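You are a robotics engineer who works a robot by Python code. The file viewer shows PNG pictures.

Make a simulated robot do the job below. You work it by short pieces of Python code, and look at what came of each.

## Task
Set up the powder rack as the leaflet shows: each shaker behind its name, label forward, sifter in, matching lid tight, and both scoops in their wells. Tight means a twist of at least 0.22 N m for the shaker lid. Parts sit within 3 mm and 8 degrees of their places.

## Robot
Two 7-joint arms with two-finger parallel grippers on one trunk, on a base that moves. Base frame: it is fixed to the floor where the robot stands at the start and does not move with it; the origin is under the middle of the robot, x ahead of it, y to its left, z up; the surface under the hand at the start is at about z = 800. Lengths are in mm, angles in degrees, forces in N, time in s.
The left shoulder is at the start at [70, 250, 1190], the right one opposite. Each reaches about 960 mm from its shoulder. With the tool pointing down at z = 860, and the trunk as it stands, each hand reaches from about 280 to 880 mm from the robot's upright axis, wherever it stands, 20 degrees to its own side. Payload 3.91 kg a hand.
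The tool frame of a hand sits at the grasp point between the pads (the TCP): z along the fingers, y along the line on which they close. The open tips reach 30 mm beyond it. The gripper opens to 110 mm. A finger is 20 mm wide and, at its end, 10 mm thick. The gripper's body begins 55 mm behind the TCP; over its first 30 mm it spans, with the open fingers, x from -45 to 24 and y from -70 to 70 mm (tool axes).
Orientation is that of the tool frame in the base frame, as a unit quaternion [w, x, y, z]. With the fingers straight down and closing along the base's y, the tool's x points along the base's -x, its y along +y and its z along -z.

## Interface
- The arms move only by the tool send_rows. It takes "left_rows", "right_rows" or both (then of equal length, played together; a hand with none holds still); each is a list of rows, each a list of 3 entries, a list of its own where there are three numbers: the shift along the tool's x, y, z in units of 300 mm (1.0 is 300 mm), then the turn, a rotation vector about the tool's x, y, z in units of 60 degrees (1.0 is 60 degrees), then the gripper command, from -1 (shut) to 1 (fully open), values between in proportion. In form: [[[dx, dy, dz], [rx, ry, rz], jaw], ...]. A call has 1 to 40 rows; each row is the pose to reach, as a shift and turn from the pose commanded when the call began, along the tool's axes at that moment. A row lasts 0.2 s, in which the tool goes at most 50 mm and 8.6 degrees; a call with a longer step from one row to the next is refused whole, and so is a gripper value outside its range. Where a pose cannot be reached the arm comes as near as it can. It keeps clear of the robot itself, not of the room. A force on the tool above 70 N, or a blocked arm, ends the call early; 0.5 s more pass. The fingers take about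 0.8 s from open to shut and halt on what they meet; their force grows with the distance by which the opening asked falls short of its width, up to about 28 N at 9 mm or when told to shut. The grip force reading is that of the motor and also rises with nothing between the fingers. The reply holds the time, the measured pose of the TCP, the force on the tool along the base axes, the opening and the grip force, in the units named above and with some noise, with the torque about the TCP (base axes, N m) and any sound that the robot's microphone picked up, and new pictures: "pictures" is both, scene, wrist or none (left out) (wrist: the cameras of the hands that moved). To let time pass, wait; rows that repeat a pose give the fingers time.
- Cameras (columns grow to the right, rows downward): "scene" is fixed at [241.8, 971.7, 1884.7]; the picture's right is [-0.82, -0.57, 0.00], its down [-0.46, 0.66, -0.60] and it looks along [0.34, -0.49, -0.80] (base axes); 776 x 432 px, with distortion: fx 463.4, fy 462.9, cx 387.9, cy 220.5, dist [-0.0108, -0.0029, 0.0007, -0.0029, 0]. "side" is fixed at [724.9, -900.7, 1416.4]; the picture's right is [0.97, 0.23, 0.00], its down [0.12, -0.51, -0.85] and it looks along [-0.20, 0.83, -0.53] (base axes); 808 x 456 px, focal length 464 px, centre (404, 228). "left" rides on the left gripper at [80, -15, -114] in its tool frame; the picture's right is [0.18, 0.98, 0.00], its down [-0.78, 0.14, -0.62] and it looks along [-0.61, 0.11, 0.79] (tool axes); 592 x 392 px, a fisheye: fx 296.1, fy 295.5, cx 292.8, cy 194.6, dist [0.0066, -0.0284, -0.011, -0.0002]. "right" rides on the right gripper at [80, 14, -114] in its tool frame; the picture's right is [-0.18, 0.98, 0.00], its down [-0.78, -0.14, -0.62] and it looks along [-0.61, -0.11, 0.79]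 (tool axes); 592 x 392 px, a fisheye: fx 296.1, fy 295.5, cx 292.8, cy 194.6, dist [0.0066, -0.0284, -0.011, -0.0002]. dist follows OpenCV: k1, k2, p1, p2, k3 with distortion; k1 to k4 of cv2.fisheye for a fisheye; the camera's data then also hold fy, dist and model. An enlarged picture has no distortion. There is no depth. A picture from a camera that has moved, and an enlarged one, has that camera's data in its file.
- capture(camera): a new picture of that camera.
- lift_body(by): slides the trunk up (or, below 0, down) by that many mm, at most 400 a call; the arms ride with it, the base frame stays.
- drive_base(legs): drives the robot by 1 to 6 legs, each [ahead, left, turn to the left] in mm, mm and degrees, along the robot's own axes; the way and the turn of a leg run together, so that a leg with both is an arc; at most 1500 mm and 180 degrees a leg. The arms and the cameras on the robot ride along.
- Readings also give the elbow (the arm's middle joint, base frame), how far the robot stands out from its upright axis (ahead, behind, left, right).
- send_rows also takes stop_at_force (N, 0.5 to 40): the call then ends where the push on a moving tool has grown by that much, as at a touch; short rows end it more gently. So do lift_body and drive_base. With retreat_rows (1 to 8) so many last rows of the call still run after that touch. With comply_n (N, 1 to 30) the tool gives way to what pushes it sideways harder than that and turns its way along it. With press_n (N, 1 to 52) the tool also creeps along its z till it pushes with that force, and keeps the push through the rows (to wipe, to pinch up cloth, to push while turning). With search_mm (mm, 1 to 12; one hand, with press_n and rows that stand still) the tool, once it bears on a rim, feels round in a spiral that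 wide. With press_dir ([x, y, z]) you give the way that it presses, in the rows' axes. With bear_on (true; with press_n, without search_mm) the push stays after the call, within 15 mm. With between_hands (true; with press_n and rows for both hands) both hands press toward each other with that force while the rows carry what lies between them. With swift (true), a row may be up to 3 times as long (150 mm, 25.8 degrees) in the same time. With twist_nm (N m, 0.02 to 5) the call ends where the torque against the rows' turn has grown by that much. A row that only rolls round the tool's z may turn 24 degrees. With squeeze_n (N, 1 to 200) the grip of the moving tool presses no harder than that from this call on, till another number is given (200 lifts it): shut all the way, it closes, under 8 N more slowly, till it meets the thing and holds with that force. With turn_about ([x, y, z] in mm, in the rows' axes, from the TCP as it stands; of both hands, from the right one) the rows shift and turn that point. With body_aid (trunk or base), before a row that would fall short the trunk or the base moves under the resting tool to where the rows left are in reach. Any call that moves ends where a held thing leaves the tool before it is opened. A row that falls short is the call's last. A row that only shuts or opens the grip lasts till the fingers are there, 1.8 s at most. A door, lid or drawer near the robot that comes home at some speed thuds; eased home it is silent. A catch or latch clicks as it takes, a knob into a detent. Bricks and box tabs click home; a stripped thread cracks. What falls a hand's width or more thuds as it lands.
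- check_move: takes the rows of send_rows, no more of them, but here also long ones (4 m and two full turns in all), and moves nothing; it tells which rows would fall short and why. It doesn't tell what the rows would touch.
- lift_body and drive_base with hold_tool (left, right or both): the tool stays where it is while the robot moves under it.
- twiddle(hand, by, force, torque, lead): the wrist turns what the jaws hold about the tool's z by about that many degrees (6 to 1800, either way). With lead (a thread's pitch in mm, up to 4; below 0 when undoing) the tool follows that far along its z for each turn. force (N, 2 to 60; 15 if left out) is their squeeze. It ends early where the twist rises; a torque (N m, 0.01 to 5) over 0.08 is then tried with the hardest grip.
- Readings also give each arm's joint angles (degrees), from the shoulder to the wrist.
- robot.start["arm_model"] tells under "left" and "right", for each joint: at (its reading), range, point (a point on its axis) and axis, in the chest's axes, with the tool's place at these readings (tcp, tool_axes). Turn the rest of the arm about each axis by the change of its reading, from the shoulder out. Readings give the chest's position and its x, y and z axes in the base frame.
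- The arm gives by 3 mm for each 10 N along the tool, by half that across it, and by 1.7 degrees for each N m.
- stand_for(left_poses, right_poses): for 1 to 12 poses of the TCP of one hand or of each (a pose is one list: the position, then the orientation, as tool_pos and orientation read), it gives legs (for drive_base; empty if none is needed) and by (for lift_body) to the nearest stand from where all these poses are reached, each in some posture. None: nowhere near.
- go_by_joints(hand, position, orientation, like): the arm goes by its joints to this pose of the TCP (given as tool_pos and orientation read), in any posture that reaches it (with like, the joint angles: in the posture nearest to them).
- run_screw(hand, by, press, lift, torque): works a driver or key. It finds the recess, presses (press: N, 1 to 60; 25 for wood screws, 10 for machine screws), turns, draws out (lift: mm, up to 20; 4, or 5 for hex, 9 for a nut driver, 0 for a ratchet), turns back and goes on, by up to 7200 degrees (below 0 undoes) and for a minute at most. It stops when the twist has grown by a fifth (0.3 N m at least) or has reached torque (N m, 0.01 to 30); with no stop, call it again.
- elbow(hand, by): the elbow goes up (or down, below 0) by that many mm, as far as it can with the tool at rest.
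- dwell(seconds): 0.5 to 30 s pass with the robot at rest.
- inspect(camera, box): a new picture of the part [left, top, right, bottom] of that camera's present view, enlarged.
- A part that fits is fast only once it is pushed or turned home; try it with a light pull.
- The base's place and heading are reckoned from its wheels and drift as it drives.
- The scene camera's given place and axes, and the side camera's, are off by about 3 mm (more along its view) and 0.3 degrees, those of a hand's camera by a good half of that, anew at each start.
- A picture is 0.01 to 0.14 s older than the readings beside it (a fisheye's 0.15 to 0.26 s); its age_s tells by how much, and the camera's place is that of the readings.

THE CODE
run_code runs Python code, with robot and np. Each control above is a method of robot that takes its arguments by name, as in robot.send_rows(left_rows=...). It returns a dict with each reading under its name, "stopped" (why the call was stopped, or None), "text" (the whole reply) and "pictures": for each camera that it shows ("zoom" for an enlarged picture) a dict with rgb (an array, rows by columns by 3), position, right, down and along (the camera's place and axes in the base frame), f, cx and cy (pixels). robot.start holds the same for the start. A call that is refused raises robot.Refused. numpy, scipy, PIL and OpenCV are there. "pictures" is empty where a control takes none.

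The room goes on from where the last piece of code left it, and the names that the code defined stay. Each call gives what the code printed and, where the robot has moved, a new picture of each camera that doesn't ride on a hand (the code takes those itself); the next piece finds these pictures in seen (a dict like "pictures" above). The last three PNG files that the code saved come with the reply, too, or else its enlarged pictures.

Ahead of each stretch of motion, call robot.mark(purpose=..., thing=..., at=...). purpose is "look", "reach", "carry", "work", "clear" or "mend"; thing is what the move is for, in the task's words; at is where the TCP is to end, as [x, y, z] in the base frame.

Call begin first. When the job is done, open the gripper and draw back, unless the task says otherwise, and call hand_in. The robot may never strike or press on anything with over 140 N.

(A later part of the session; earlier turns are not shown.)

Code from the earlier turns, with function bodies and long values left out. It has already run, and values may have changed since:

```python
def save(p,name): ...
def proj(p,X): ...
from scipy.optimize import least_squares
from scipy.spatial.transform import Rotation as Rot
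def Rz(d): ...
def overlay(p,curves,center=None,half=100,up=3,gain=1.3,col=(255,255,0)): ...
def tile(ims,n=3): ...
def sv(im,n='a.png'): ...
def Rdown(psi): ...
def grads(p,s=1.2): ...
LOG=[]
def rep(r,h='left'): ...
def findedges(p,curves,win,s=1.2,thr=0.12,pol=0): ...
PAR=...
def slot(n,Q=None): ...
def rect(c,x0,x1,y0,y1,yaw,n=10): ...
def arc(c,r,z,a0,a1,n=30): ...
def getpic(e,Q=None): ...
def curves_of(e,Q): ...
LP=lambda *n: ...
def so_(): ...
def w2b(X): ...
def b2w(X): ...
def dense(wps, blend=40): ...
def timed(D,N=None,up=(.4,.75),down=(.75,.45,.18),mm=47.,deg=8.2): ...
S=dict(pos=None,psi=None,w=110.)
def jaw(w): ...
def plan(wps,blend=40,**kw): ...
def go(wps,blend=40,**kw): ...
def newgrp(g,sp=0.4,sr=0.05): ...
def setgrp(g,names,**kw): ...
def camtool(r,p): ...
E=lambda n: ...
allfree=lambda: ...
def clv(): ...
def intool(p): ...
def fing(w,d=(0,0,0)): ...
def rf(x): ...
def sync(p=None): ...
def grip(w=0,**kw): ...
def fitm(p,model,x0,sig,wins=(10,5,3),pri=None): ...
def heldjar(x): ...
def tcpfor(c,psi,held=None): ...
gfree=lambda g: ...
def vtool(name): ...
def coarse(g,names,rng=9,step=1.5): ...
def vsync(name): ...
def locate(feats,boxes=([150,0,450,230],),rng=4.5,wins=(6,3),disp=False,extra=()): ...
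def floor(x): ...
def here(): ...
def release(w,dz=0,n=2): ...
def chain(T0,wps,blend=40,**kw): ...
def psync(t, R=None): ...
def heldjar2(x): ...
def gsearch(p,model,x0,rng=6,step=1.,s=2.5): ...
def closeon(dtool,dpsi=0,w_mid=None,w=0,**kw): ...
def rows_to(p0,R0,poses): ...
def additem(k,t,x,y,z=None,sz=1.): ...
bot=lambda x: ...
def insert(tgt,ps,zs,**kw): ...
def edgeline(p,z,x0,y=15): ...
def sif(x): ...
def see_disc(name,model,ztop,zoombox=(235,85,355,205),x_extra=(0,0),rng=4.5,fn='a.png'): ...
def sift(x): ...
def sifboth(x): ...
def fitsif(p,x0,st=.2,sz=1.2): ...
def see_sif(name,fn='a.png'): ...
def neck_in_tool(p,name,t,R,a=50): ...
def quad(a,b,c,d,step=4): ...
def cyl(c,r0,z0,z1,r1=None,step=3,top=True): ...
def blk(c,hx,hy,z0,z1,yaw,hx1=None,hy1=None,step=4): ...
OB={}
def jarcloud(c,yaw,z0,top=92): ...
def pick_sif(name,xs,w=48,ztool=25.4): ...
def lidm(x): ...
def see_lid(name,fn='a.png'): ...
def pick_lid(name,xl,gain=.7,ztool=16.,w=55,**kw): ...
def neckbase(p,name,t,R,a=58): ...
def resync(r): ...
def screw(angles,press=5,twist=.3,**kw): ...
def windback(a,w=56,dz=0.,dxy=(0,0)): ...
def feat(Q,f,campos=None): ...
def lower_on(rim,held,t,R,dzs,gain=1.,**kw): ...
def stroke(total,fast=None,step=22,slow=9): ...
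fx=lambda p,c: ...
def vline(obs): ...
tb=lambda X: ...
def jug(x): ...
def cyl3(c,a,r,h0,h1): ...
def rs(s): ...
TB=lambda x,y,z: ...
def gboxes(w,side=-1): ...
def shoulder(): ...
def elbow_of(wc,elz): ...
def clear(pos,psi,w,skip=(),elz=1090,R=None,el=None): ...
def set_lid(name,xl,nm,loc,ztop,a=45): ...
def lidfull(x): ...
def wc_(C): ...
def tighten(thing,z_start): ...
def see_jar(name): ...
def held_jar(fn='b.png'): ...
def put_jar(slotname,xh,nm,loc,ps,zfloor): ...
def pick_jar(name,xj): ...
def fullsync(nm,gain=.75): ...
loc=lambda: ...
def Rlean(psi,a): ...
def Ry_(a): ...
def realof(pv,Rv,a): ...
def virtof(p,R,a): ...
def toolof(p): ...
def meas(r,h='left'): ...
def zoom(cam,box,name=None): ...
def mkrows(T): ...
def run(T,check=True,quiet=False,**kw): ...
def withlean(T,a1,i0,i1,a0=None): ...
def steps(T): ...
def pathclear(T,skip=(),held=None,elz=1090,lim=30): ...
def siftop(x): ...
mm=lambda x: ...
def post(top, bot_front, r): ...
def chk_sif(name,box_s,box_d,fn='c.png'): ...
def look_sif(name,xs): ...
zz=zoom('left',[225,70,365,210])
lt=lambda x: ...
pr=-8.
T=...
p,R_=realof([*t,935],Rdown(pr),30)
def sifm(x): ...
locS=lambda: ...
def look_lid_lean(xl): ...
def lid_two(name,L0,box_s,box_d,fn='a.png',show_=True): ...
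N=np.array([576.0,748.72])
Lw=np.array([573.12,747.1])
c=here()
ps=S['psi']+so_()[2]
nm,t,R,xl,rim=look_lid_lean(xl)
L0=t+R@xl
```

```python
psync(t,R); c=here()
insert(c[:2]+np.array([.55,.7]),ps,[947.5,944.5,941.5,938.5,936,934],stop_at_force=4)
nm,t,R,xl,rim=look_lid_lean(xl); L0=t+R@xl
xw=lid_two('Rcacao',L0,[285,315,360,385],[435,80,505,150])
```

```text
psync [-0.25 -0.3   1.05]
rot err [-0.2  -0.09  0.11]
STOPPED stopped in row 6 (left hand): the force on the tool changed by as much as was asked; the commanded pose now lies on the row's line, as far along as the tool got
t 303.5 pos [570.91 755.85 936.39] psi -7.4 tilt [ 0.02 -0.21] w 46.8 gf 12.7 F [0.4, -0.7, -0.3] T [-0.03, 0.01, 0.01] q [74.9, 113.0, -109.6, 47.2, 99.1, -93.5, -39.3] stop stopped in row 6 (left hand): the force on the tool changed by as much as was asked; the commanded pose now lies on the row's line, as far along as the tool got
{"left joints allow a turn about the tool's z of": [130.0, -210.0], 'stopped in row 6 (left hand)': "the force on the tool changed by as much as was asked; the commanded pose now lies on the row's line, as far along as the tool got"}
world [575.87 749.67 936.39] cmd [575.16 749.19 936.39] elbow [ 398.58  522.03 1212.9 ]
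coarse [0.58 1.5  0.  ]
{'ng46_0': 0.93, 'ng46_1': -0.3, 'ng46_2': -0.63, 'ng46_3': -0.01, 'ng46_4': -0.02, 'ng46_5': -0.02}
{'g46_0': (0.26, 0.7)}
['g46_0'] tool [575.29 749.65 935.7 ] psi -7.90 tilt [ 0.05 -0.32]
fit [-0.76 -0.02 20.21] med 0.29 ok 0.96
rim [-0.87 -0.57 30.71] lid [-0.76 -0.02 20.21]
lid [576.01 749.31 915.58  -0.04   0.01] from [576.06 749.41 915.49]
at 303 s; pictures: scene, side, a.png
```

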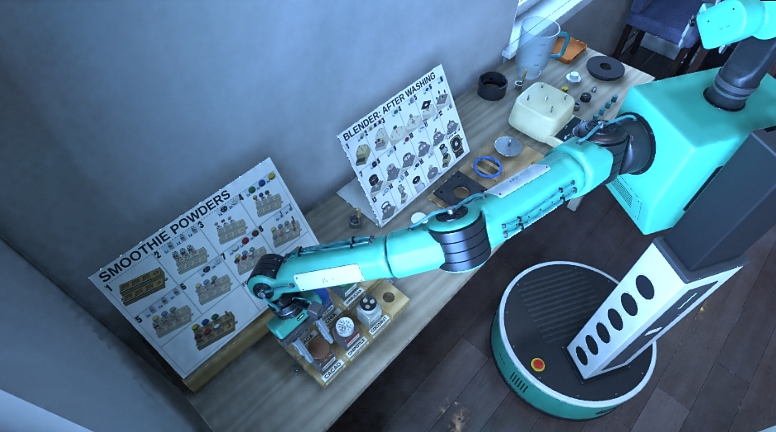

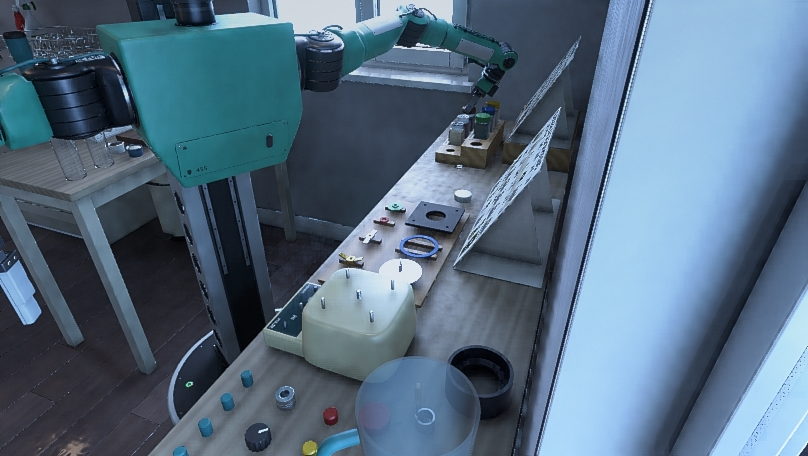

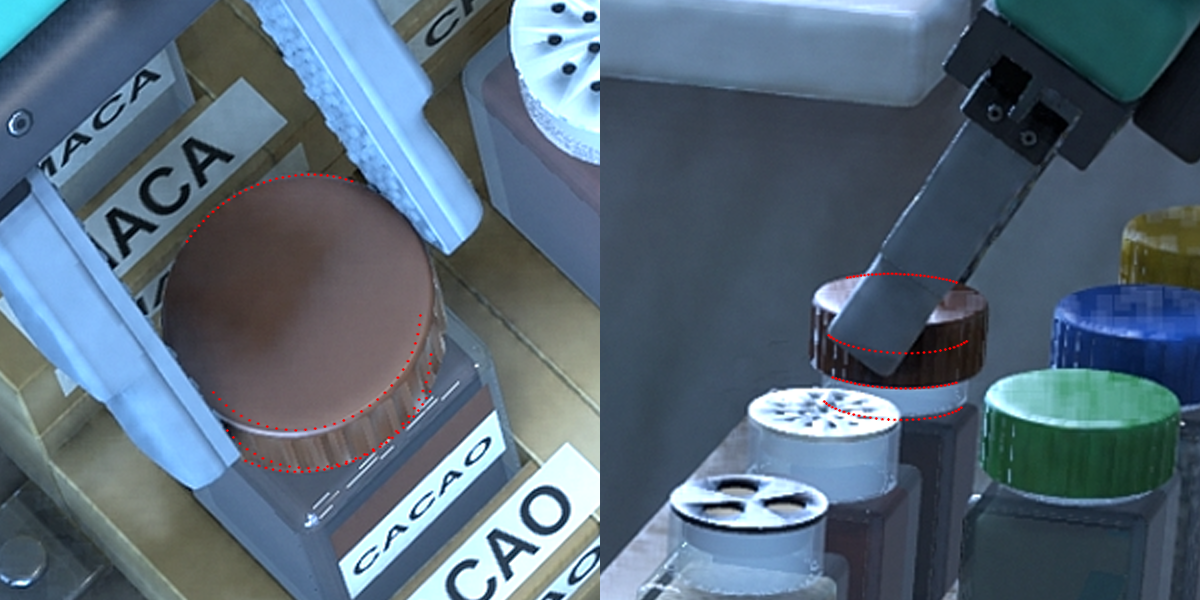

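```python
psync(t,R); c=here(); Lc=np.array([576.05,749.2]); 
robot.mark(purpose='work',thing='brown lid',at=list(w2b(np.array([*Lc,931.8]))))
T=[[*c,ps,60,30]]+[[*(c[:2]+(Lc-c[:2])*f),c[2]+(932.5-c[2])*f,ps,60,30*(1-f)] for f in (.12,.36,.63,.87,1.)]
steps(T); pathclear(T,skip=('Rcacao',),elz=1200)
run(T,squeeze_n=200)
locL=lambda: locate(['L_cacao','L_chip','ELf','ELl'],boxes=([130,10,460,230],),rng=7.5)
nm=locL(); t,R=vtool(nm)
p=intool(zoom('left',[225,80,365,220])); x0=np.r_[R.T@(np.array([*Lc,915.6])-t),0,0]; print(x0)
xl=fitm(p,lidm,gsearch(p,lidm,x0,3,.75),[2,2,.8,.4,.4],wins=(9,5,3),pri=x0); sv(overlay(p,lidm(xl),up=1.1,gain=1.6,col=(255,0,0)),'b.png'); print('lid',t+R@xl[:3])
```

```text
psync [ 0.13  0.46 -0.69]
rot err [-0.32 -0.05  0.1 ]
rows 6 max step 3.2 mm 8.1 deg
clearance [('Rchip', (15.5, 'tip-', [576.0, 749.0, 933.0, -8.0])), ('Rmaca', (21.9, 'box', [575.0, 750.0, 936.0, -8.0])), ('Rchia', (26.2, 'body', [575.0, 750.0, 936.0, -8.0]))]
t 305.4 pos [570.8 755.4 933.9] psi -7.3 tilt [-0.01 -0.11] w 59.9 gf 0.1 F [-0.2, 0.0, 0.5] T [-0.01, 0.01, -0.02] q [83.9, 130.3, -102.6, 62.7, 101.8, -76.7, -39.4] stop None
{"left joints allow a turn about the tool's z of": [130.0, -220.0]}
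world [575.77 749.22 933.9 ] cmd [576.05 749.2  932.5 ] elbow [ 280.22  541.2  1205.6 ]
coarse [0.69 0.   1.5 ]
{'ng47_0': 0.07, 'ng47_1': 0.91, 'ng47_2': -0.86, 'ng47_3': 0.02, 'ng47_4': 0.01, 'ng47_5': 0.0}
{'g47_0': (0.48, 0.83)}
['g47_0'] tool [576.83 749.26 932.61] psi -7.80 tilt [-0.09 -0.1 ]
[ 0.74 -0.13 17.01  0.    0.  ]
fit [ 0.41 -0.23 17.38  0.09  0.06] med 0.27 ok 0.95
lid [576.37 749.05 915.24]
at 305 s; pictures: scene, side, b.png
```

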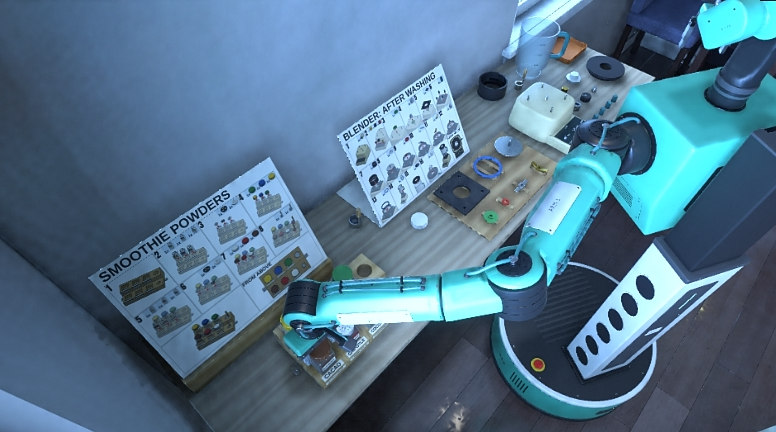

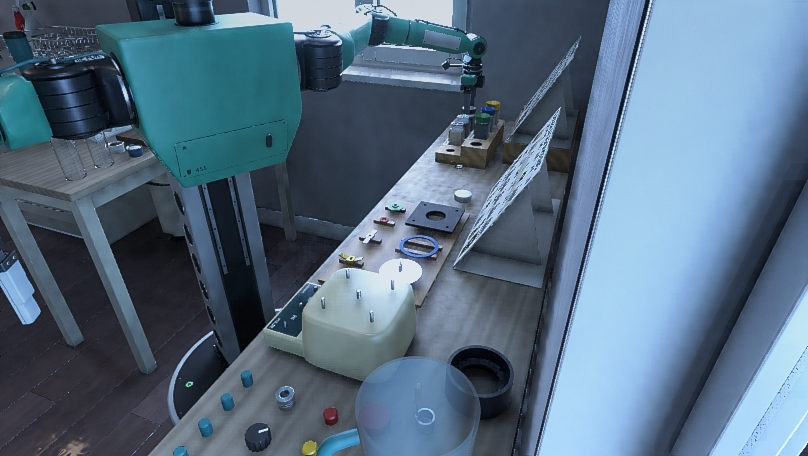

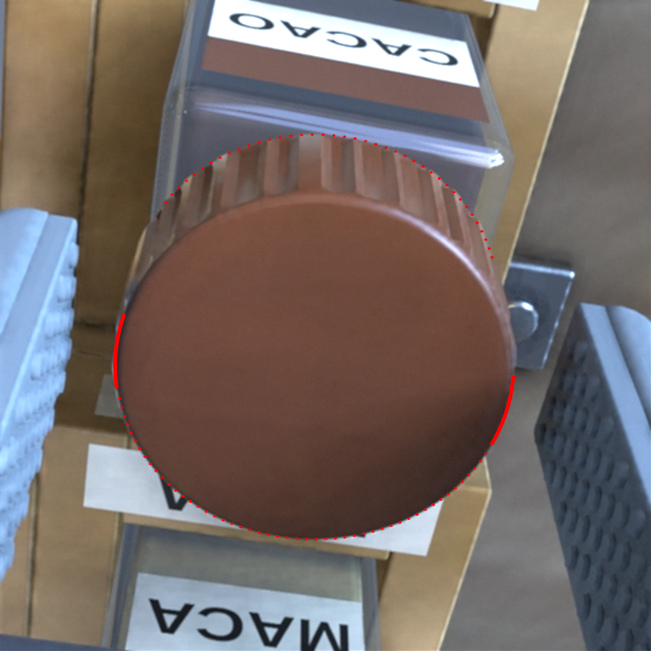

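```python
for r in LOG:
    if 44<r['left_width']<49 and r['left_tool_pos'][2]>950 and r['time_s']<185 and abs(r['left_tool_pos'][2]-962)<8:
        print(r['time_s'],r['left_tool_pos'],r['left_width'],r['left_grip_force'],r['left_wrist_force'],r['left_wrist_torque'],r['left_joint angles'][6],(r['stopped'] or '')[:110])
```

```text
84.8 [637.6, 589.1, 964.6] 46.7 13.4 [1.3, -0.3, -0.4] [-0.03, -0.07, -0.02] 162.3 stopped in row 8 (left hand): the force on the tool changed by as much as was asked; the commanded pose now li
89.9 [639.1, 588.0, 961.7] 46.7 13.2 [1.9, 0.0, 3.8] [-0.02, -0.13, 0.04] -164.8 
94.6 [639.6, 586.9, 961.5] 46.6 10.6 [0.6, 0.1, 2.2] [0.0, -0.03, 0.04] 156.5 
100.5 [638.2, 588.9, 958.4] 46.6 11.0 [2.1, 1.6, 4.6] [0.05, 0.02, 0.05] -156.6 
104.6 [638.0, 588.6, 958.1] 47.1 10.5 [-0.5, -0.7, 0.1] [0.08, 0.02, -0.05] 61.8 
107.8 [638.2, 589.7, 958.3] 47.1 10.6 [0.5, 1.4, 0.0] [0.05, 0.03, 0.01] -32.0 stopped in row 11 (left hand): the torque grew by the amount asked; the commanded pose is now the measured one
119.4 [651.4, 662.6, 965.1] 47.0 10.7 [0.2, 0.1, 4.0] [0.02, 0.05, 0.01] 158.4 
123.3 [651.5, 662.9, 960.9] 47.0 11.0 [0.6, 2.5, 3.5] [0.07, 0.07, 0.05] -163.0 
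127.0 [651.3, 663.2, 960.9] 47.0 10.6 [-2.0, 1.5, 0.1] [0.13, 0.05, 0.0] 65.2 
130.0 [650.8, 663.2, 959.3] 47.0 10.4 [-2.5, 1.3, 3.8] [0.26, 0.08, -0.01] -163.4 
133.8 [650.9, 663.4, 958.5] 46.7 10.5 [-0.6, 0.4, 0.2] [0.03, -0.01, 0.0] 71.7 
137.4 [649.9, 665.3, 956.0] 46.5 10.8 [-0.2, -0.9, 0.1] [-0.02, 0.01, 0.0] -107.2 stopped in row 13 (left hand): the torque grew by the amount asked; the commanded pose is now the measured one
161.8 [658.6, 743.2, 968.2] 47.2 10.5 [-0.7, 0.1, 0.3] [0.03, 0.03, 0.0] 156.4 stopped in row 5 (left hand): the force on the tool changed by as much as was asked; the commanded pose now li
164.1 [657.7, 744.3, 965.1] 47.1 10.5 [0.2, 0.5, 0.5] [0.15, 0.02, 0.0] 156.2 
168.0 [657.2, 743.0, 961.9] 47.4 10.6 [-0.8, 1.7, 4.7] [0.09, 0.18, 0.03] -162.3 
171.7 [657.7, 742.6, 961.9] 47.1 10.9 [0.5, -0.4, 0.1] [0.02, -0.01, -0.03] 67.3 
174.7 [655.9, 744.9, 960.9] 47.1 11.1 [-0.9, 2.8, 4.8] [0.12, 0.23, 0.04] -162.3 
178.2 [655.7, 743.9, 961.7] 46.8 8.2 [-1.4, -0.2, 0.2] [-0.02, 0.01, 0.0] 57.6 
181.7 [656.4, 744.0, 958.7] 46.8 11.0 [-2.0, -1.9, 2.5] [-0.09, 0.05, -0.06] -127.8 stopped in row 14 (left hand): the torque grew by the amount asked; the commanded pose is now the measured one
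at 305 s; pictures: none, as the robot has not moved
```

```python
def windback(a,w=56,dz=0.,dxy=(0,0),opened=False,**kw):
    j=jaw(w); n=int(np.ceil((a-24)/23.5)); angs=np.r_[10,np.linspace(10,a-6,n+1)[1:],a]
    sh=list(map(float,S['R'].T@np.array([dxy[0],dxy[1],dz])/300))
    rows=[[sh,[0,0,0],j]]+[[sh,[0,0,-float(x)/60],j] for x in angs]+[[sh,[0,0,-a/60],-1]]
    if opened: rows=[[sh,[0,0,-4/60],j]]+[[sh,[0,0,-float(x)/60],j] for x in np.r_[np.linspace(4,a-6,n+2)[1:],a]]+[[sh,[0,0,-a/60],-1]]
    r=robot.send_rows(left_rows=rows,**kw); LOG.append(r); rep(r)
    S['psi']+=a; S['R']=Rdown(S['psi']); S['pos']=S['pos']+[dxy[0],dxy[1],dz]; return r
psync(t,R)
windback(198,w=58,dz=-1.3,dxy=(-.3,-.2),opened=True,squeeze_n=12); S['w']=0
z0=LOG[-1]['left_tool_pos'][2]; assert 45<LOG[-1]['left_width']<49
r=tighten('brown lid',z0)
```

```text
psync [0.78 0.06 0.11]
rot err [-0.1   0.09  0.2 ]
t 309.1 pos [569.6 754.  931.7] psi -169.4 tilt [0.11 0.01] w 46.6 gf 10.3 F [-0.7, 0.3, 0.4] T [-0.02, -0.02, 0.02] q [67.7, 127.9, -108.5, 63.4, 121.0, -65.6, 154.3] stop None
{"left joints allow a turn about the tool's z of": [330.0, -20.0]}
t 313.0 pos [569.  754.4 930.3] psi -127.5 tilt [ 0.15 -0.05] w 46.6 gf 10.6 F [0.3, -1.5, 1.4] T [-0.06, 0.03, 0.06] q [89.8, 131.4, -101.0, 63.3, 95.3, -80.1, -158.9] stop None
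{"left joints allow a turn about the tool's z of": [10.0, -350.0]}
turned 318.09087297169845 dz -1.400000000000091
t 316.7 pos [569.5 755.5 930.1] psi 102.6 tilt [ 0.18 -0.14] w 46.2 gf 10.3 F [0.9, 0.2, -0.3] T [0.0, -0.07, -0.03] q [79.9, 130.1, -104.2, 63.3, 106.5, -73.5, 69.8] stop None
{"left joints allow a turn about the tool's z of": [240.0, -120.0]}
t 319.8 pos [570.5 754.3 927.6] psi -127.4 tilt [0.36 0.05] w 46.2 gf 10.0 F [2.8, 1.7, 4.8] T [0.11, -0.04, 0.03] q [90.5, 131.5, -100.5, 63.2, 94.6, -80.5, -159.0] stop None
{"left joints allow a turn about the tool's z of": [10.0, -330.0]}
turned 230.02343669780464 dz -2.5
t 323.2 pos [569.9 753.3 929.5] psi 94.4 tilt [ 0.01 -0.16] w 47.4 gf 10.1 F [1.1, -0.2, 0.1] T [0.0, -0.04, 0.0] q [81.7, 130.2, -104.1, 63.2, 104.6, -74.4, 62.0] stop None
{"left joints allow a turn about the tool's z of": [230.0, -110.0]}
t 327.7 pos [569.8 753.8 927. ] psi -101.3 tilt [ 0.48 -0.05] w 46.5 gf 10.1 F [0.8, -1.2, -0.1] T [-0.05, -0.09, -0.1] q [90.5, 131.4, -101.2, 63.1, 95.0, -79.8, -132.7] stop stopped in row 16 (left hand): the torque grew by the amount asked; the commanded pose is now the measured one
{"left joints allow a turn about the tool's z of": [40.0, -310.0], 'stopped in row 16 (left hand)': 'the torque grew by the amount asked; the commanded pose is now the measured one'}
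turned 195.65796552057066 dz -2.5
total 743.9579655205706 sunk 4.7000000000000455
at 328 s; pictures: scene, side
```

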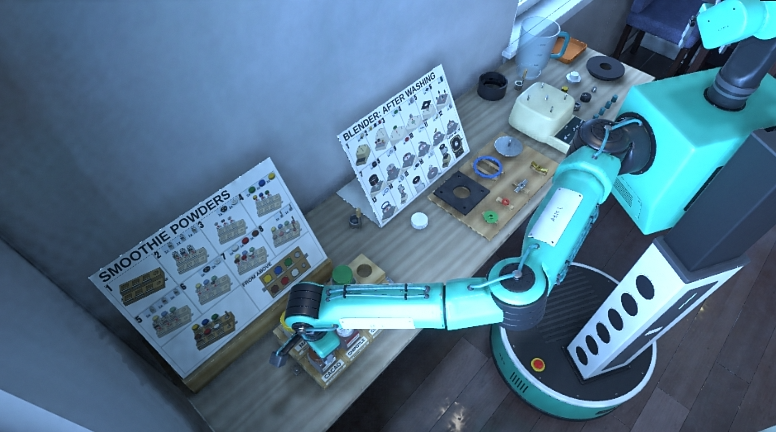

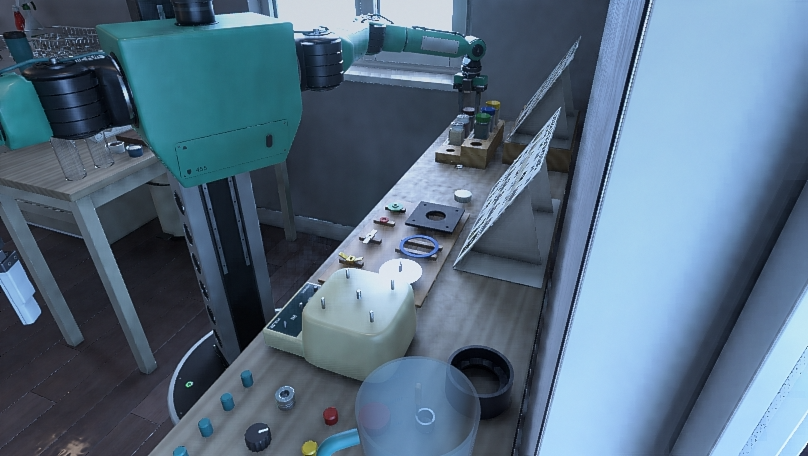

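```python
nm=locate(['L_cacao','L_maca','ELf','ELl','EHl'],boxes=([130,10,460,230],),rng=4.5); t,R=vtool(nm)
p=intool(zoom('left',[225,80,365,220])); x0=np.array([0,0,17.5,0,0])
xl=fitm(p,lidm,gsearch(p,lidm,x0,3,.75),[2,2,1.5,.4,.4],wins=(9,5,3),pri=x0); print('lid',t+R@xl[:3]); e=E(nm)
sv(tile([overlay(getpic(e),curves_of(e,PAR),up=1,gain=1.1,col=(255,0,0)),overlay(p,lidm(xl),up=1,gain=1.5,col=(255,0,0))],2),'a.png')
OB['Rcacao']=np.vstack([jarcloud(slot('cacao'),-8,813,94),cyl(slot('cacao'),24,891,910)])
m=np.array([PAR['redx'],PAR['redy'],834.7])
for psi in range(-200,70,10): print(psi,clear(m,psi,57,('red',),1080)[:3])
print(np.round(elbow_of(m+[0,0,190],1080)))
```

```text
coarse [0.52 0.   0.  ]
{'ng48_0': 0.05, 'ng48_1': 0.06, 'ng48_2': -0.09, 'ng48_3': 0.02, 'ng48_4': -0.01, 'ng48_5': -0.05}
{'g48_0': (0.56, 0.64)}
['g48_0'] tool [574.21 747.06 925.84] psi -101.73 tilt [ 0.49 -0.1 ]
fit [ 2.57  0.05 16.33 -0.05  0.16] med 0.46 ok 0.98
lid [574.92 749.54 909.51]
-200 [('jug', (0.0, 'cam')), ('blender', (0.3, 'body')), ('scoopS', (21.3, 'body'))]
-190 [('jug', (0.0, 'camarm')), ('blender', (0.2, 'body')), ('scoopS', (27.3, 'body'))]
-180 [('jug', (1.7, 'body')), ('blender', (2.0, 'body')), ('scoopS', (31.6, 'body'))]
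-170 [('jug', (0.0, 'body')), ('blender', (1.6, 'body')), ('scoopS', (32.3, 'body'))]
-160 [('blender', (0.0, 'body')), ('jug', (0.0, 'body')), ('scoopS', (31.3, 'body'))]
-150 [('blender', (0.0, 'body')), ('jug', (0.0, 'body')), ('scoopS', (28.6, 'body'))]
-140 [('jug', (0.2, 'body')), ('blender', (3.3, 'body')), ('scoopS', (24.3, 'body'))]
-130 [('jug', (0.0, 'body')), ('blender', (8.8, 'body')), ('scoopS', (18.6, 'body'))]
-120 [('jug', (0.0, 'body')), ('scoopS', (11.8, 'body')), ('blender', (16.2, 'body'))]
-110 [('jug', (0.0, 'body')), ('scoopS', (4.8, 'body')), ('redb', (18.8, 'fing-'))]
-100 [('jug', (2.3, 'body')), ('scoopS', (3.7, 'body')), ('redb', (16.3, 'fing-'))]
-90 [('scoopS', (3.7, 'body')), ('jug', (10.1, 'body')), ('blender', (13.7, 'cam'))]
-80 [('scoopS', (3.7, 'body')), ('jug', (11.0, 'box')), ('blender', (13.7, 'cam'))]
-70 [('scoopS', (3.7, 'body')), ('jug', (10.9, 'box')), ('blender', (13.7, 'cam'))]
-60 [('scoopS', (3.7, 'body')), ('jug', (13.0, 'box')), ('redb', (17.6, 'fing-'))]
-50 [('scoopS', (3.7, 'body')), ('jug', (14.8, 'box')), ('redb', (21.8, 'fing-'))]
-40 [('scoopS', (6.4, 'body')), ('jug', (12.8, 'box')), ('blender', (18.4, 'body'))]
-30 [('blender', (9.9, 'body')), ('jug', (10.8, 'box')), ('scoopS', (14.2, 'body'))]
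-20 [('blender', (0.3, 'body')), ('jug', (11.1, 'box')), ('scoopS', (13.5, 'box'))]
-10 [('blender', (0.2, 'body')), ('jug', (9.5, 'body')), ('scoopS', (13.1, 'box'))]
0 [('jug', (1.7, 'body')), ('blender', (2.0, 'body')), ('scoopS', (14.9, 'box'))]
10 [('jug', (0.0, 'body')), ('blender', (1.6, 'body')), ('scoopS', (15.4, 'box'))]
20 [('blender', (0.0, 'body')), ('jug', (0.0, 'body')), ('scoopS', (14.7, 'box'))]
30 [('blender', (0.0, 'body')), ('jug', (0.0, 'body')), ('scoopS', (13.0, 'box'))]
40 [('jug', (0.0, 'cam')), ('blender', (3.3, 'body')), ('scoopS', (13.4, 'box'))]
50 [('jug', (0.0, 'body')), ('blender', (8.8, 'body')), ('scoopS', (15.5, 'box'))]
60 [('jug', (0.0, 'body')), ('scoopS', (11.8, 'body')), ('blender', (16.0, 'box'))]
[ 562. -114. 1080.]
at 328 s; pictures: a.png
```

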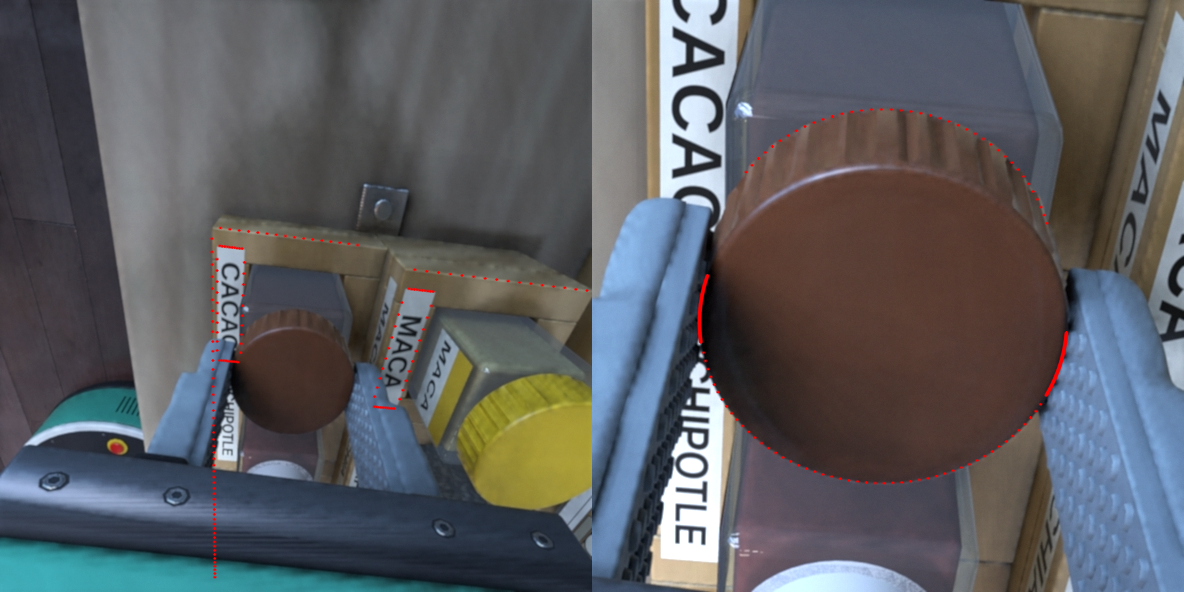

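```python
zd=fx(zoom('side',[300,290,520,456]),'d'); zs=fx(zoom('scene',[480,5,600,125]),'s')
J=OB['jug']; print(J.min(0),J.max(0))
for z in (810,850,900,950,985): 
    s=J[(abs(J[:,2]-z)<3)&(J[:,0]>600)]; print(z,np.round(np.hypot(s[:,0]-662,s[:,1]+576).max(),1))
sel=lambda P,zs_:P[np.any([abs(P[:,2]-z)<1.6 for z in zs_],axis=0)]
cs=[sel(J,(802,900,992)),OB['scoopS'][::4],sel(OB['blender'],(801,900))[::2],OB['red'][::6]]
sv(overlay(zd,cs,up=1.4,gain=1.2,col=(255,0,0)),'a.png'); sv(overlay(zs,cs,up=1.6,gain=1.0,col=(255,0,0)),'b.png')
```

```text
[ 545.85 -644.5   800.8 ] [ 730.5 -507.5  992. ]
810 51.9
850 59.3
900 62.6
950 65.8
985 68.1
at 328 s; pictures: a.png, b.png
```

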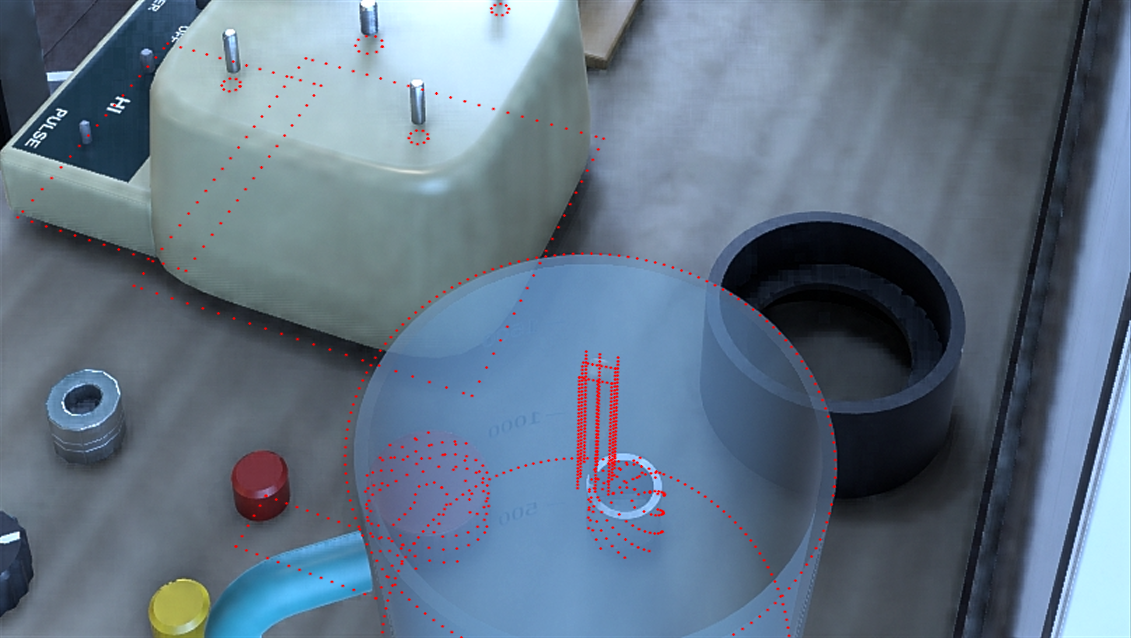

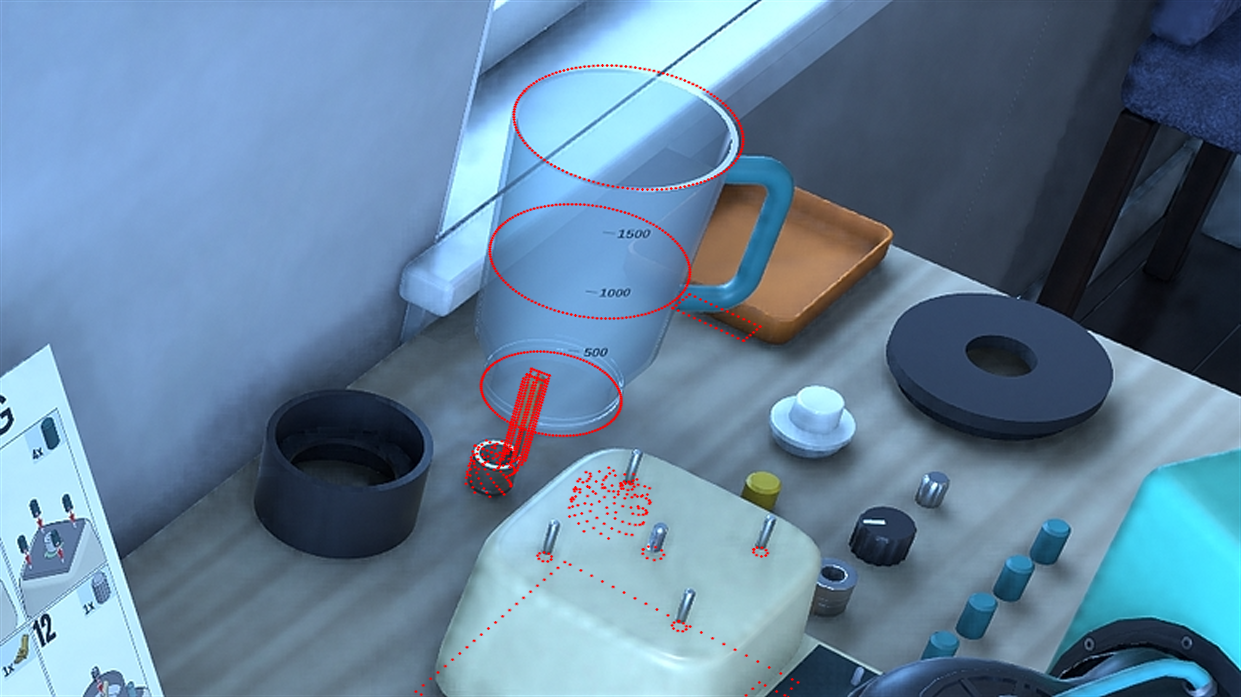

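```python
fullsync(nm); S['w']=0; c=here(); ps=S['psi']+so_()[2]; print(c,ps,S['psi']); assert abs(c[2]-925.8)<1
ps=(ps+180)%360-180; S['psi']=ps-so_()[2]
m=np.array([PAR['redx'],PAR['redy']]); pq=-32
T0=release(57,1,2)
T=chain(T0,[[c[0],c[1],972,ps,57,.8],[c[0]-8,c[1]-60,995,ps+3,58],[580,60,995,-62,60],[490,-400,985,pq,62],[525,-462,925,pq,62,.8],[m[0]-5,m[1]+2,862,pq,62,.6]],blend=[20,40,200,50,25])
steps(T)
assert pathclear(T[2:],skip=('Rcacao',),elz=1060)>10
robot.mark(purpose='reach',thing='red lid',at=list(w2b(np.array([*m,836.]))))
run(T)
zz=zoom('left',[225,70,365,210]); p=intool(zz); t,R=toolof(zz); t=b2w(t); R=Rz(so_()[2])@R
x0=np.r_[R.T@(np.array([*m,PAR['zC']])-t),0,0]; print('expect',x0)
xl=fitm(p,lidm,gsearch(p,lidm,x0,6,.75),[2,2,.8,.2,.2],wins=(9,5,3),pri=x0)
sv(tile([overlay(p,lidm(xl),up=1,gain=1.5,col=(255,0,0)),zoom('left',[100,0,490,390])['rgb']],2),'a.png')
save(zoom('side',[300,230,520,456]),'b.png')
```

```text
fullsync [-2.32 -2.   -1.16] [-0.1  -0.49  0.53]
[574.21 747.06 925.84] -101.85837101029969 -101.43438201554274
rows 37 max step 46.0 mm 2.9 deg
clearance [('blender', (5.2, 'tip+', [526.0, -457.0, 925.0, -32.0])), ('jug', (13.8, 'body', [577.0, -477.0, 862.0, -32.0])), ('red', (14.7, 'tip-', [577.0, -477.0, 862.0, -32.0])), ('Rmaca', (16.8, 'fing+', [574.0, 745.0, 955.0, -102.0])), ('Rspir', (21.8, 'tip+', [568.0, 588.0, 995.0, -93.0])), ('Rchia', (25.8, 'tip+', [568.0, 680.0, 992.0, -98.0]))]
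Traceback (most recent call last):
  File "code156", line 7, in <module>
    assert pathclear(T[2:],skip=('Rcacao',),elz=1060)>10
           ^^^^^^^^^^^^^^^^^^^^^^^^^^^^^^^^^^^^^^^^^^^^^
AssertionError
at 328 s; pictures: none, as the robot has not moved
```

```python
best=None
for a in [(495,-430),(505,-440),(490,-450)]:
  for b in [(545,-476,945),(550,-474,935),(540,-480,935),(555,-476,950)]:
    T=chain(T0,[[c[0],c[1],975,ps,57,.8],[c[0]-8,c[1]-60,998,ps+3,58],[580,60,998,-62,60],[*a,988,pq,62],[*b,pq,62,.8],[m[0]-6,m[1]+2,862,pq,62,.6]],blend=[20,40,200,40,20])
    print(a,b,end=' '); v=pathclear(T[-12:],elz=1060,lim=20)
    if best is None or v>best[0]+.3: best=(v,T,a,b)
T=best[1]; steps(T); assert pathclear(T[2:],skip=('Rcacao',),elz=1060)>12
robot.mark(purpose='reach',thing='red lid',at=list(w2b(np.array([*m,836.]))))
run(T)
zz=zoom('left',[225,70,365,210]); p=intool(zz); t,R=toolof(zz); t=b2w(t); R=Rz(so_()[2])@R
x0=np.r_[R.T@(np.array([*m,PAR['zC']])-t),0,0]; print('expect',x0)
xl=fitm(p,lidm,gsearch(p,lidm,x0,6,.75),[2,2,.8,.2,.2],wins=(9,5,3),pri=x0)
sv(tile([overlay(p,lidm(xl),up=1,gain=1.5,col=(255,0,0)),zoom('left',[100,0,490,390])['rgb']],2),'a.png')
save(zoom('side',[300,230,520,456]),'b.png')
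```

```text
(495, -430) (545, -476, 945) clearance [('jug', (12.3, 'body', [562.0, -477.0, 900.0, -32.0])), ('blender', (14.1, 'fing+', [562.0, -477.0, 900.0, -32.0])), ('red', (14.9, 'tip+', [576.0, -477.0, 862.0, -32.0]))]
(495, -430) (550, -474, 935) clearance [('blender', (13.0, 'fing+', [562.0, -476.0, 900.0, -32.0])), ('jug', (13.6, 'body', [562.0, -476.0, 900.0, -32.0])), ('red', (14.9, 'tip+', [576.0, -477.0, 862.0, -32.0]))]
(495, -430) (540, -480, 935) clearance [('jug', (10.5, 'body', [558.0, -479.0, 898.0, -32.0])), ('red', (14.9, 'tip+', [576.0, -477.0, 862.0, -32.0])), ('blender', (15.0, 'fing+', [567.0, -478.0, 880.0, -32.0]))]
(495, -430) (555, -476, 950) clearance [('jug', (12.8, 'body', [563.0, -477.0, 915.0, -32.0])), ('blender', (14.7, 'fing+', [566.0, -477.0, 902.0, -32.0])), ('red', (14.9, 'tip+', [576.0, -477.0, 862.0, -32.0]))]
(505, -440) (545, -476, 945) clearance [('jug', (12.4, 'body', [562.0, -477.0, 900.0, -32.0])), ('blender', (14.1, 'fing+', [562.0, -477.0, 900.0, -32.0])), ('red', (14.9, 'tip+', [576.0, -477.0, 862.0, -32.0]))]
(505, -440) (550, -474, 935) clearance [('blender', (13.0, 'fing+', [562.0, -476.0, 900.0, -32.0])), ('jug', (13.6, 'body', [562.0, -476.0, 900.0, -32.0])), ('red', (14.9, 'tip+', [576.0, -477.0, 862.0, -32.0]))]
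(505, -440) (540, -480, 935) clearance [('jug', (10.5, 'body', [558.0, -479.0, 898.0, -32.0])), ('red', (14.9, 'tip+', [576.0, -477.0, 862.0, -32.0])), ('blender', (15.0, 'fing+', [567.0, -478.0, 880.0, -32.0]))]
(505, -440) (555, -476, 950) clearance [('jug', (12.9, 'body', [563.0, -477.0, 915.0, -32.0])), ('blender', (14.7, 'fing+', [567.0, -477.0, 902.0, -32.0])), ('red', (14.9, 'tip+', [576.0, -477.0, 862.0, -32.0]))]
(490, -450) (545, -476, 945) clearance [('jug', (12.4, 'body', [562.0, -477.0, 899.0, -32.0])), ('blender', (14.0, 'fing+', [566.0, -477.0, 890.0, -32.0])), ('red', (14.9, 'tip+', [576.0, -477.0, 862.0, -32.0]))]
(490, -450) (550, -474, 935) clearance [('blender', (12.9, 'fing+', [562.0, -476.0, 900.0, -32.0])), ('jug', (13.6, 'body', [562.0, -476.0, 900.0, -32.0])), ('red', (14.9, 'tip+', [576.0, -477.0, 862.0, -32.0]))]
(490, -450) (540, -480, 935) clearance [('jug', (10.5, 'body', [558.0, -479.0, 899.0, -32.0])), ('red', (14.9, 'tip+', [576.0, -477.0, 862.0, -32.0])), ('blender', (15.0, 'fing+', [567.0, -478.0, 880.0, -32.0]))]
(490, -450) (555, -476, 950) clearance [('jug', (12.9, 'body', [564.0, -477.0, 914.0, -32.0])), ('blender', (14.7, 'fing+', [567.0, -477.0, 901.0, -32.0])), ('red', (14.9, 'tip+', [576.0, -477.0, 862.0, -32.0]))]
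rows 37 max step 46.5 mm 2.8 deg
clearance [('blender', (13.0, 'fing+', [562.0, -476.0, 900.0, -32.0])), ('jug', (13.6, 'body', [562.0, -476.0, 900.0, -32.0])), ('red', (14.9, 'tip+', [576.0, -477.0, 862.0, -32.0])), ('Rmaca', (16.9, 'fing+', [574.0, 745.0, 956.0, -102.0])), ('Rspir', (24.7, 'tip+', [568.0, 589.0, 998.0, -93.0])), ('Rchia', (27.8, 'tip+', [568.0, 682.0, 994.0, -98.0])), ('redb', (29.9, 'tip-', [576.0, -477.0, 862.0, -32.0]))]
t 336.1 pos [ 587.2 -469.1  859.5] psi -31.6 tilt [0.03 0.11] w 60.9 gf 0.1 F [0.2, 0.5, 0.5] T [0.02, -0.03, 0.0] q [76.0, 1.2, -85.7, 56.0, 76.0, -85.5, 60.7] stop None
{"left joints allow a turn about the tool's z of": [230.0, -110.0]}
world [ 583.1  -475.37  859.5 ] cmd [ 575.97 -477.45  862.  ] elbow [ 574.85 -104.1  1087.1 ]
expect [-1.91 -4.19 41.57  0.    0.  ]
fit [-2.36 -2.73 40.72 -0.01  0.  ] med 0.32 ok 0.99
at 336 s; pictures: scene, side, a.png, b.png
```

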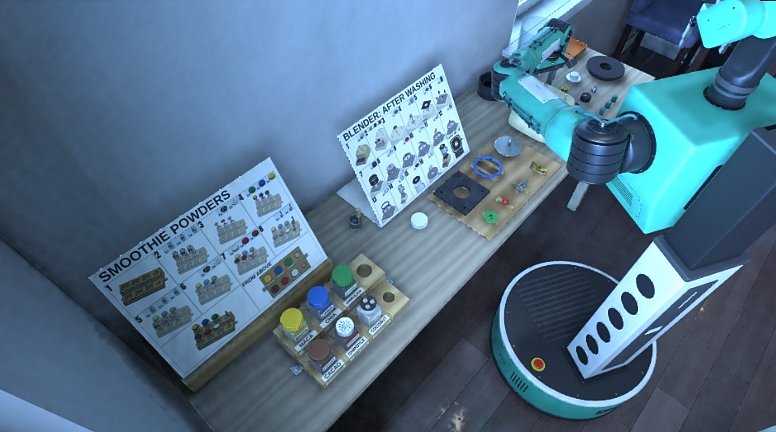

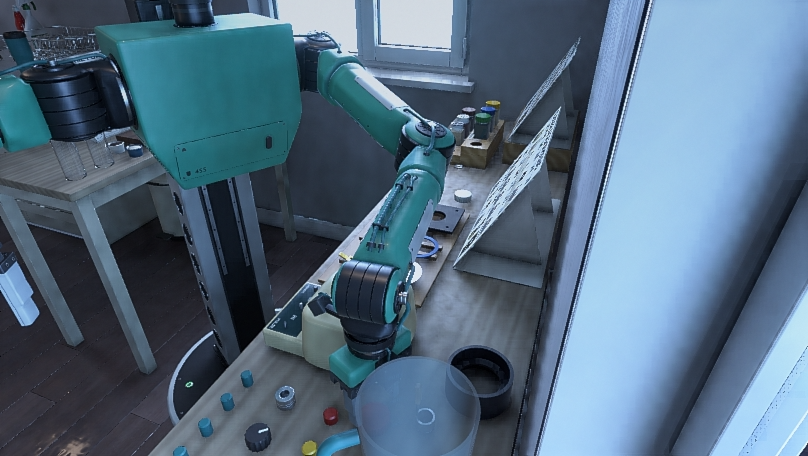

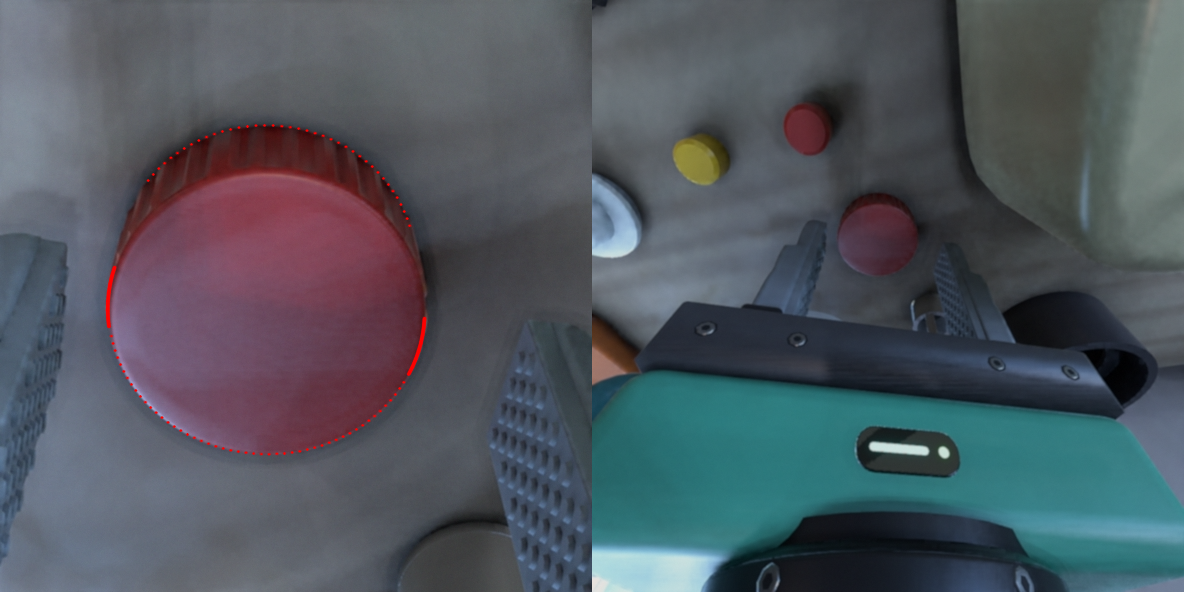

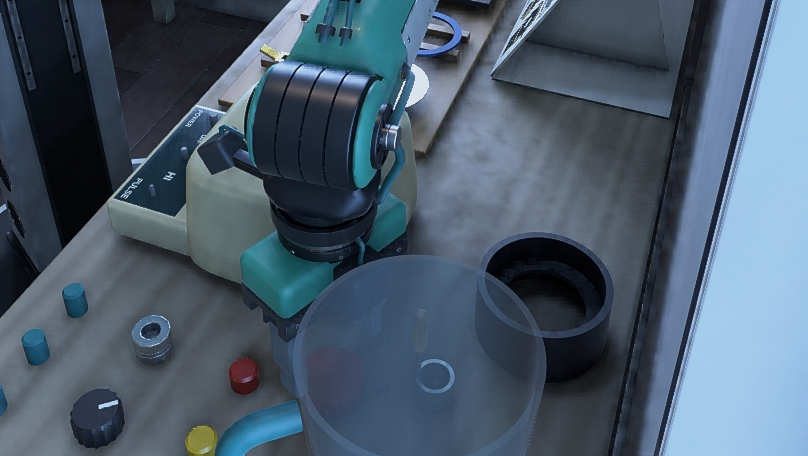

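```python
xl=pick_lid('red',xl,ztool=17.,squeeze_n=12); print(xl)
xw=lid_two('Rcacao',np.array([575.,749.5,909.4]),[285,315,360,385],[435,80,505,150],fn='c.png')
```

```text
psync [ 5.44  1.56 -2.6 ]
t 337.8 pos [ 586.  -471.9  837.4] psi -31.4 tilt [0.17 0.19] w 47.0 gf 11.0 F [0.2, -0.8, 0.8] T [-0.01, 0.04, 0.0] q [74.3, 0.2, -86.1, 53.7, 74.8, -83.8, 59.6] stop None
{"left joints allow a turn about the tool's z of": [230.0, -110.0]}
world [ 581.88 -478.16  837.4 ] cmd [ 581.37 -479.07  835.68] elbow [ 568.02 -108.95 1077.5 ]
fit [-0.23  0.05 18.17  0.14  0.04] med 0.26 ok 0.94
[-0.23  0.05 18.17  0.14  0.04]
lid [575.94 749.58 909.45  -0.05  -0.02] from [575.  749.5 909.4]
at 338 s; pictures: scene, side, b.png, c.png
```

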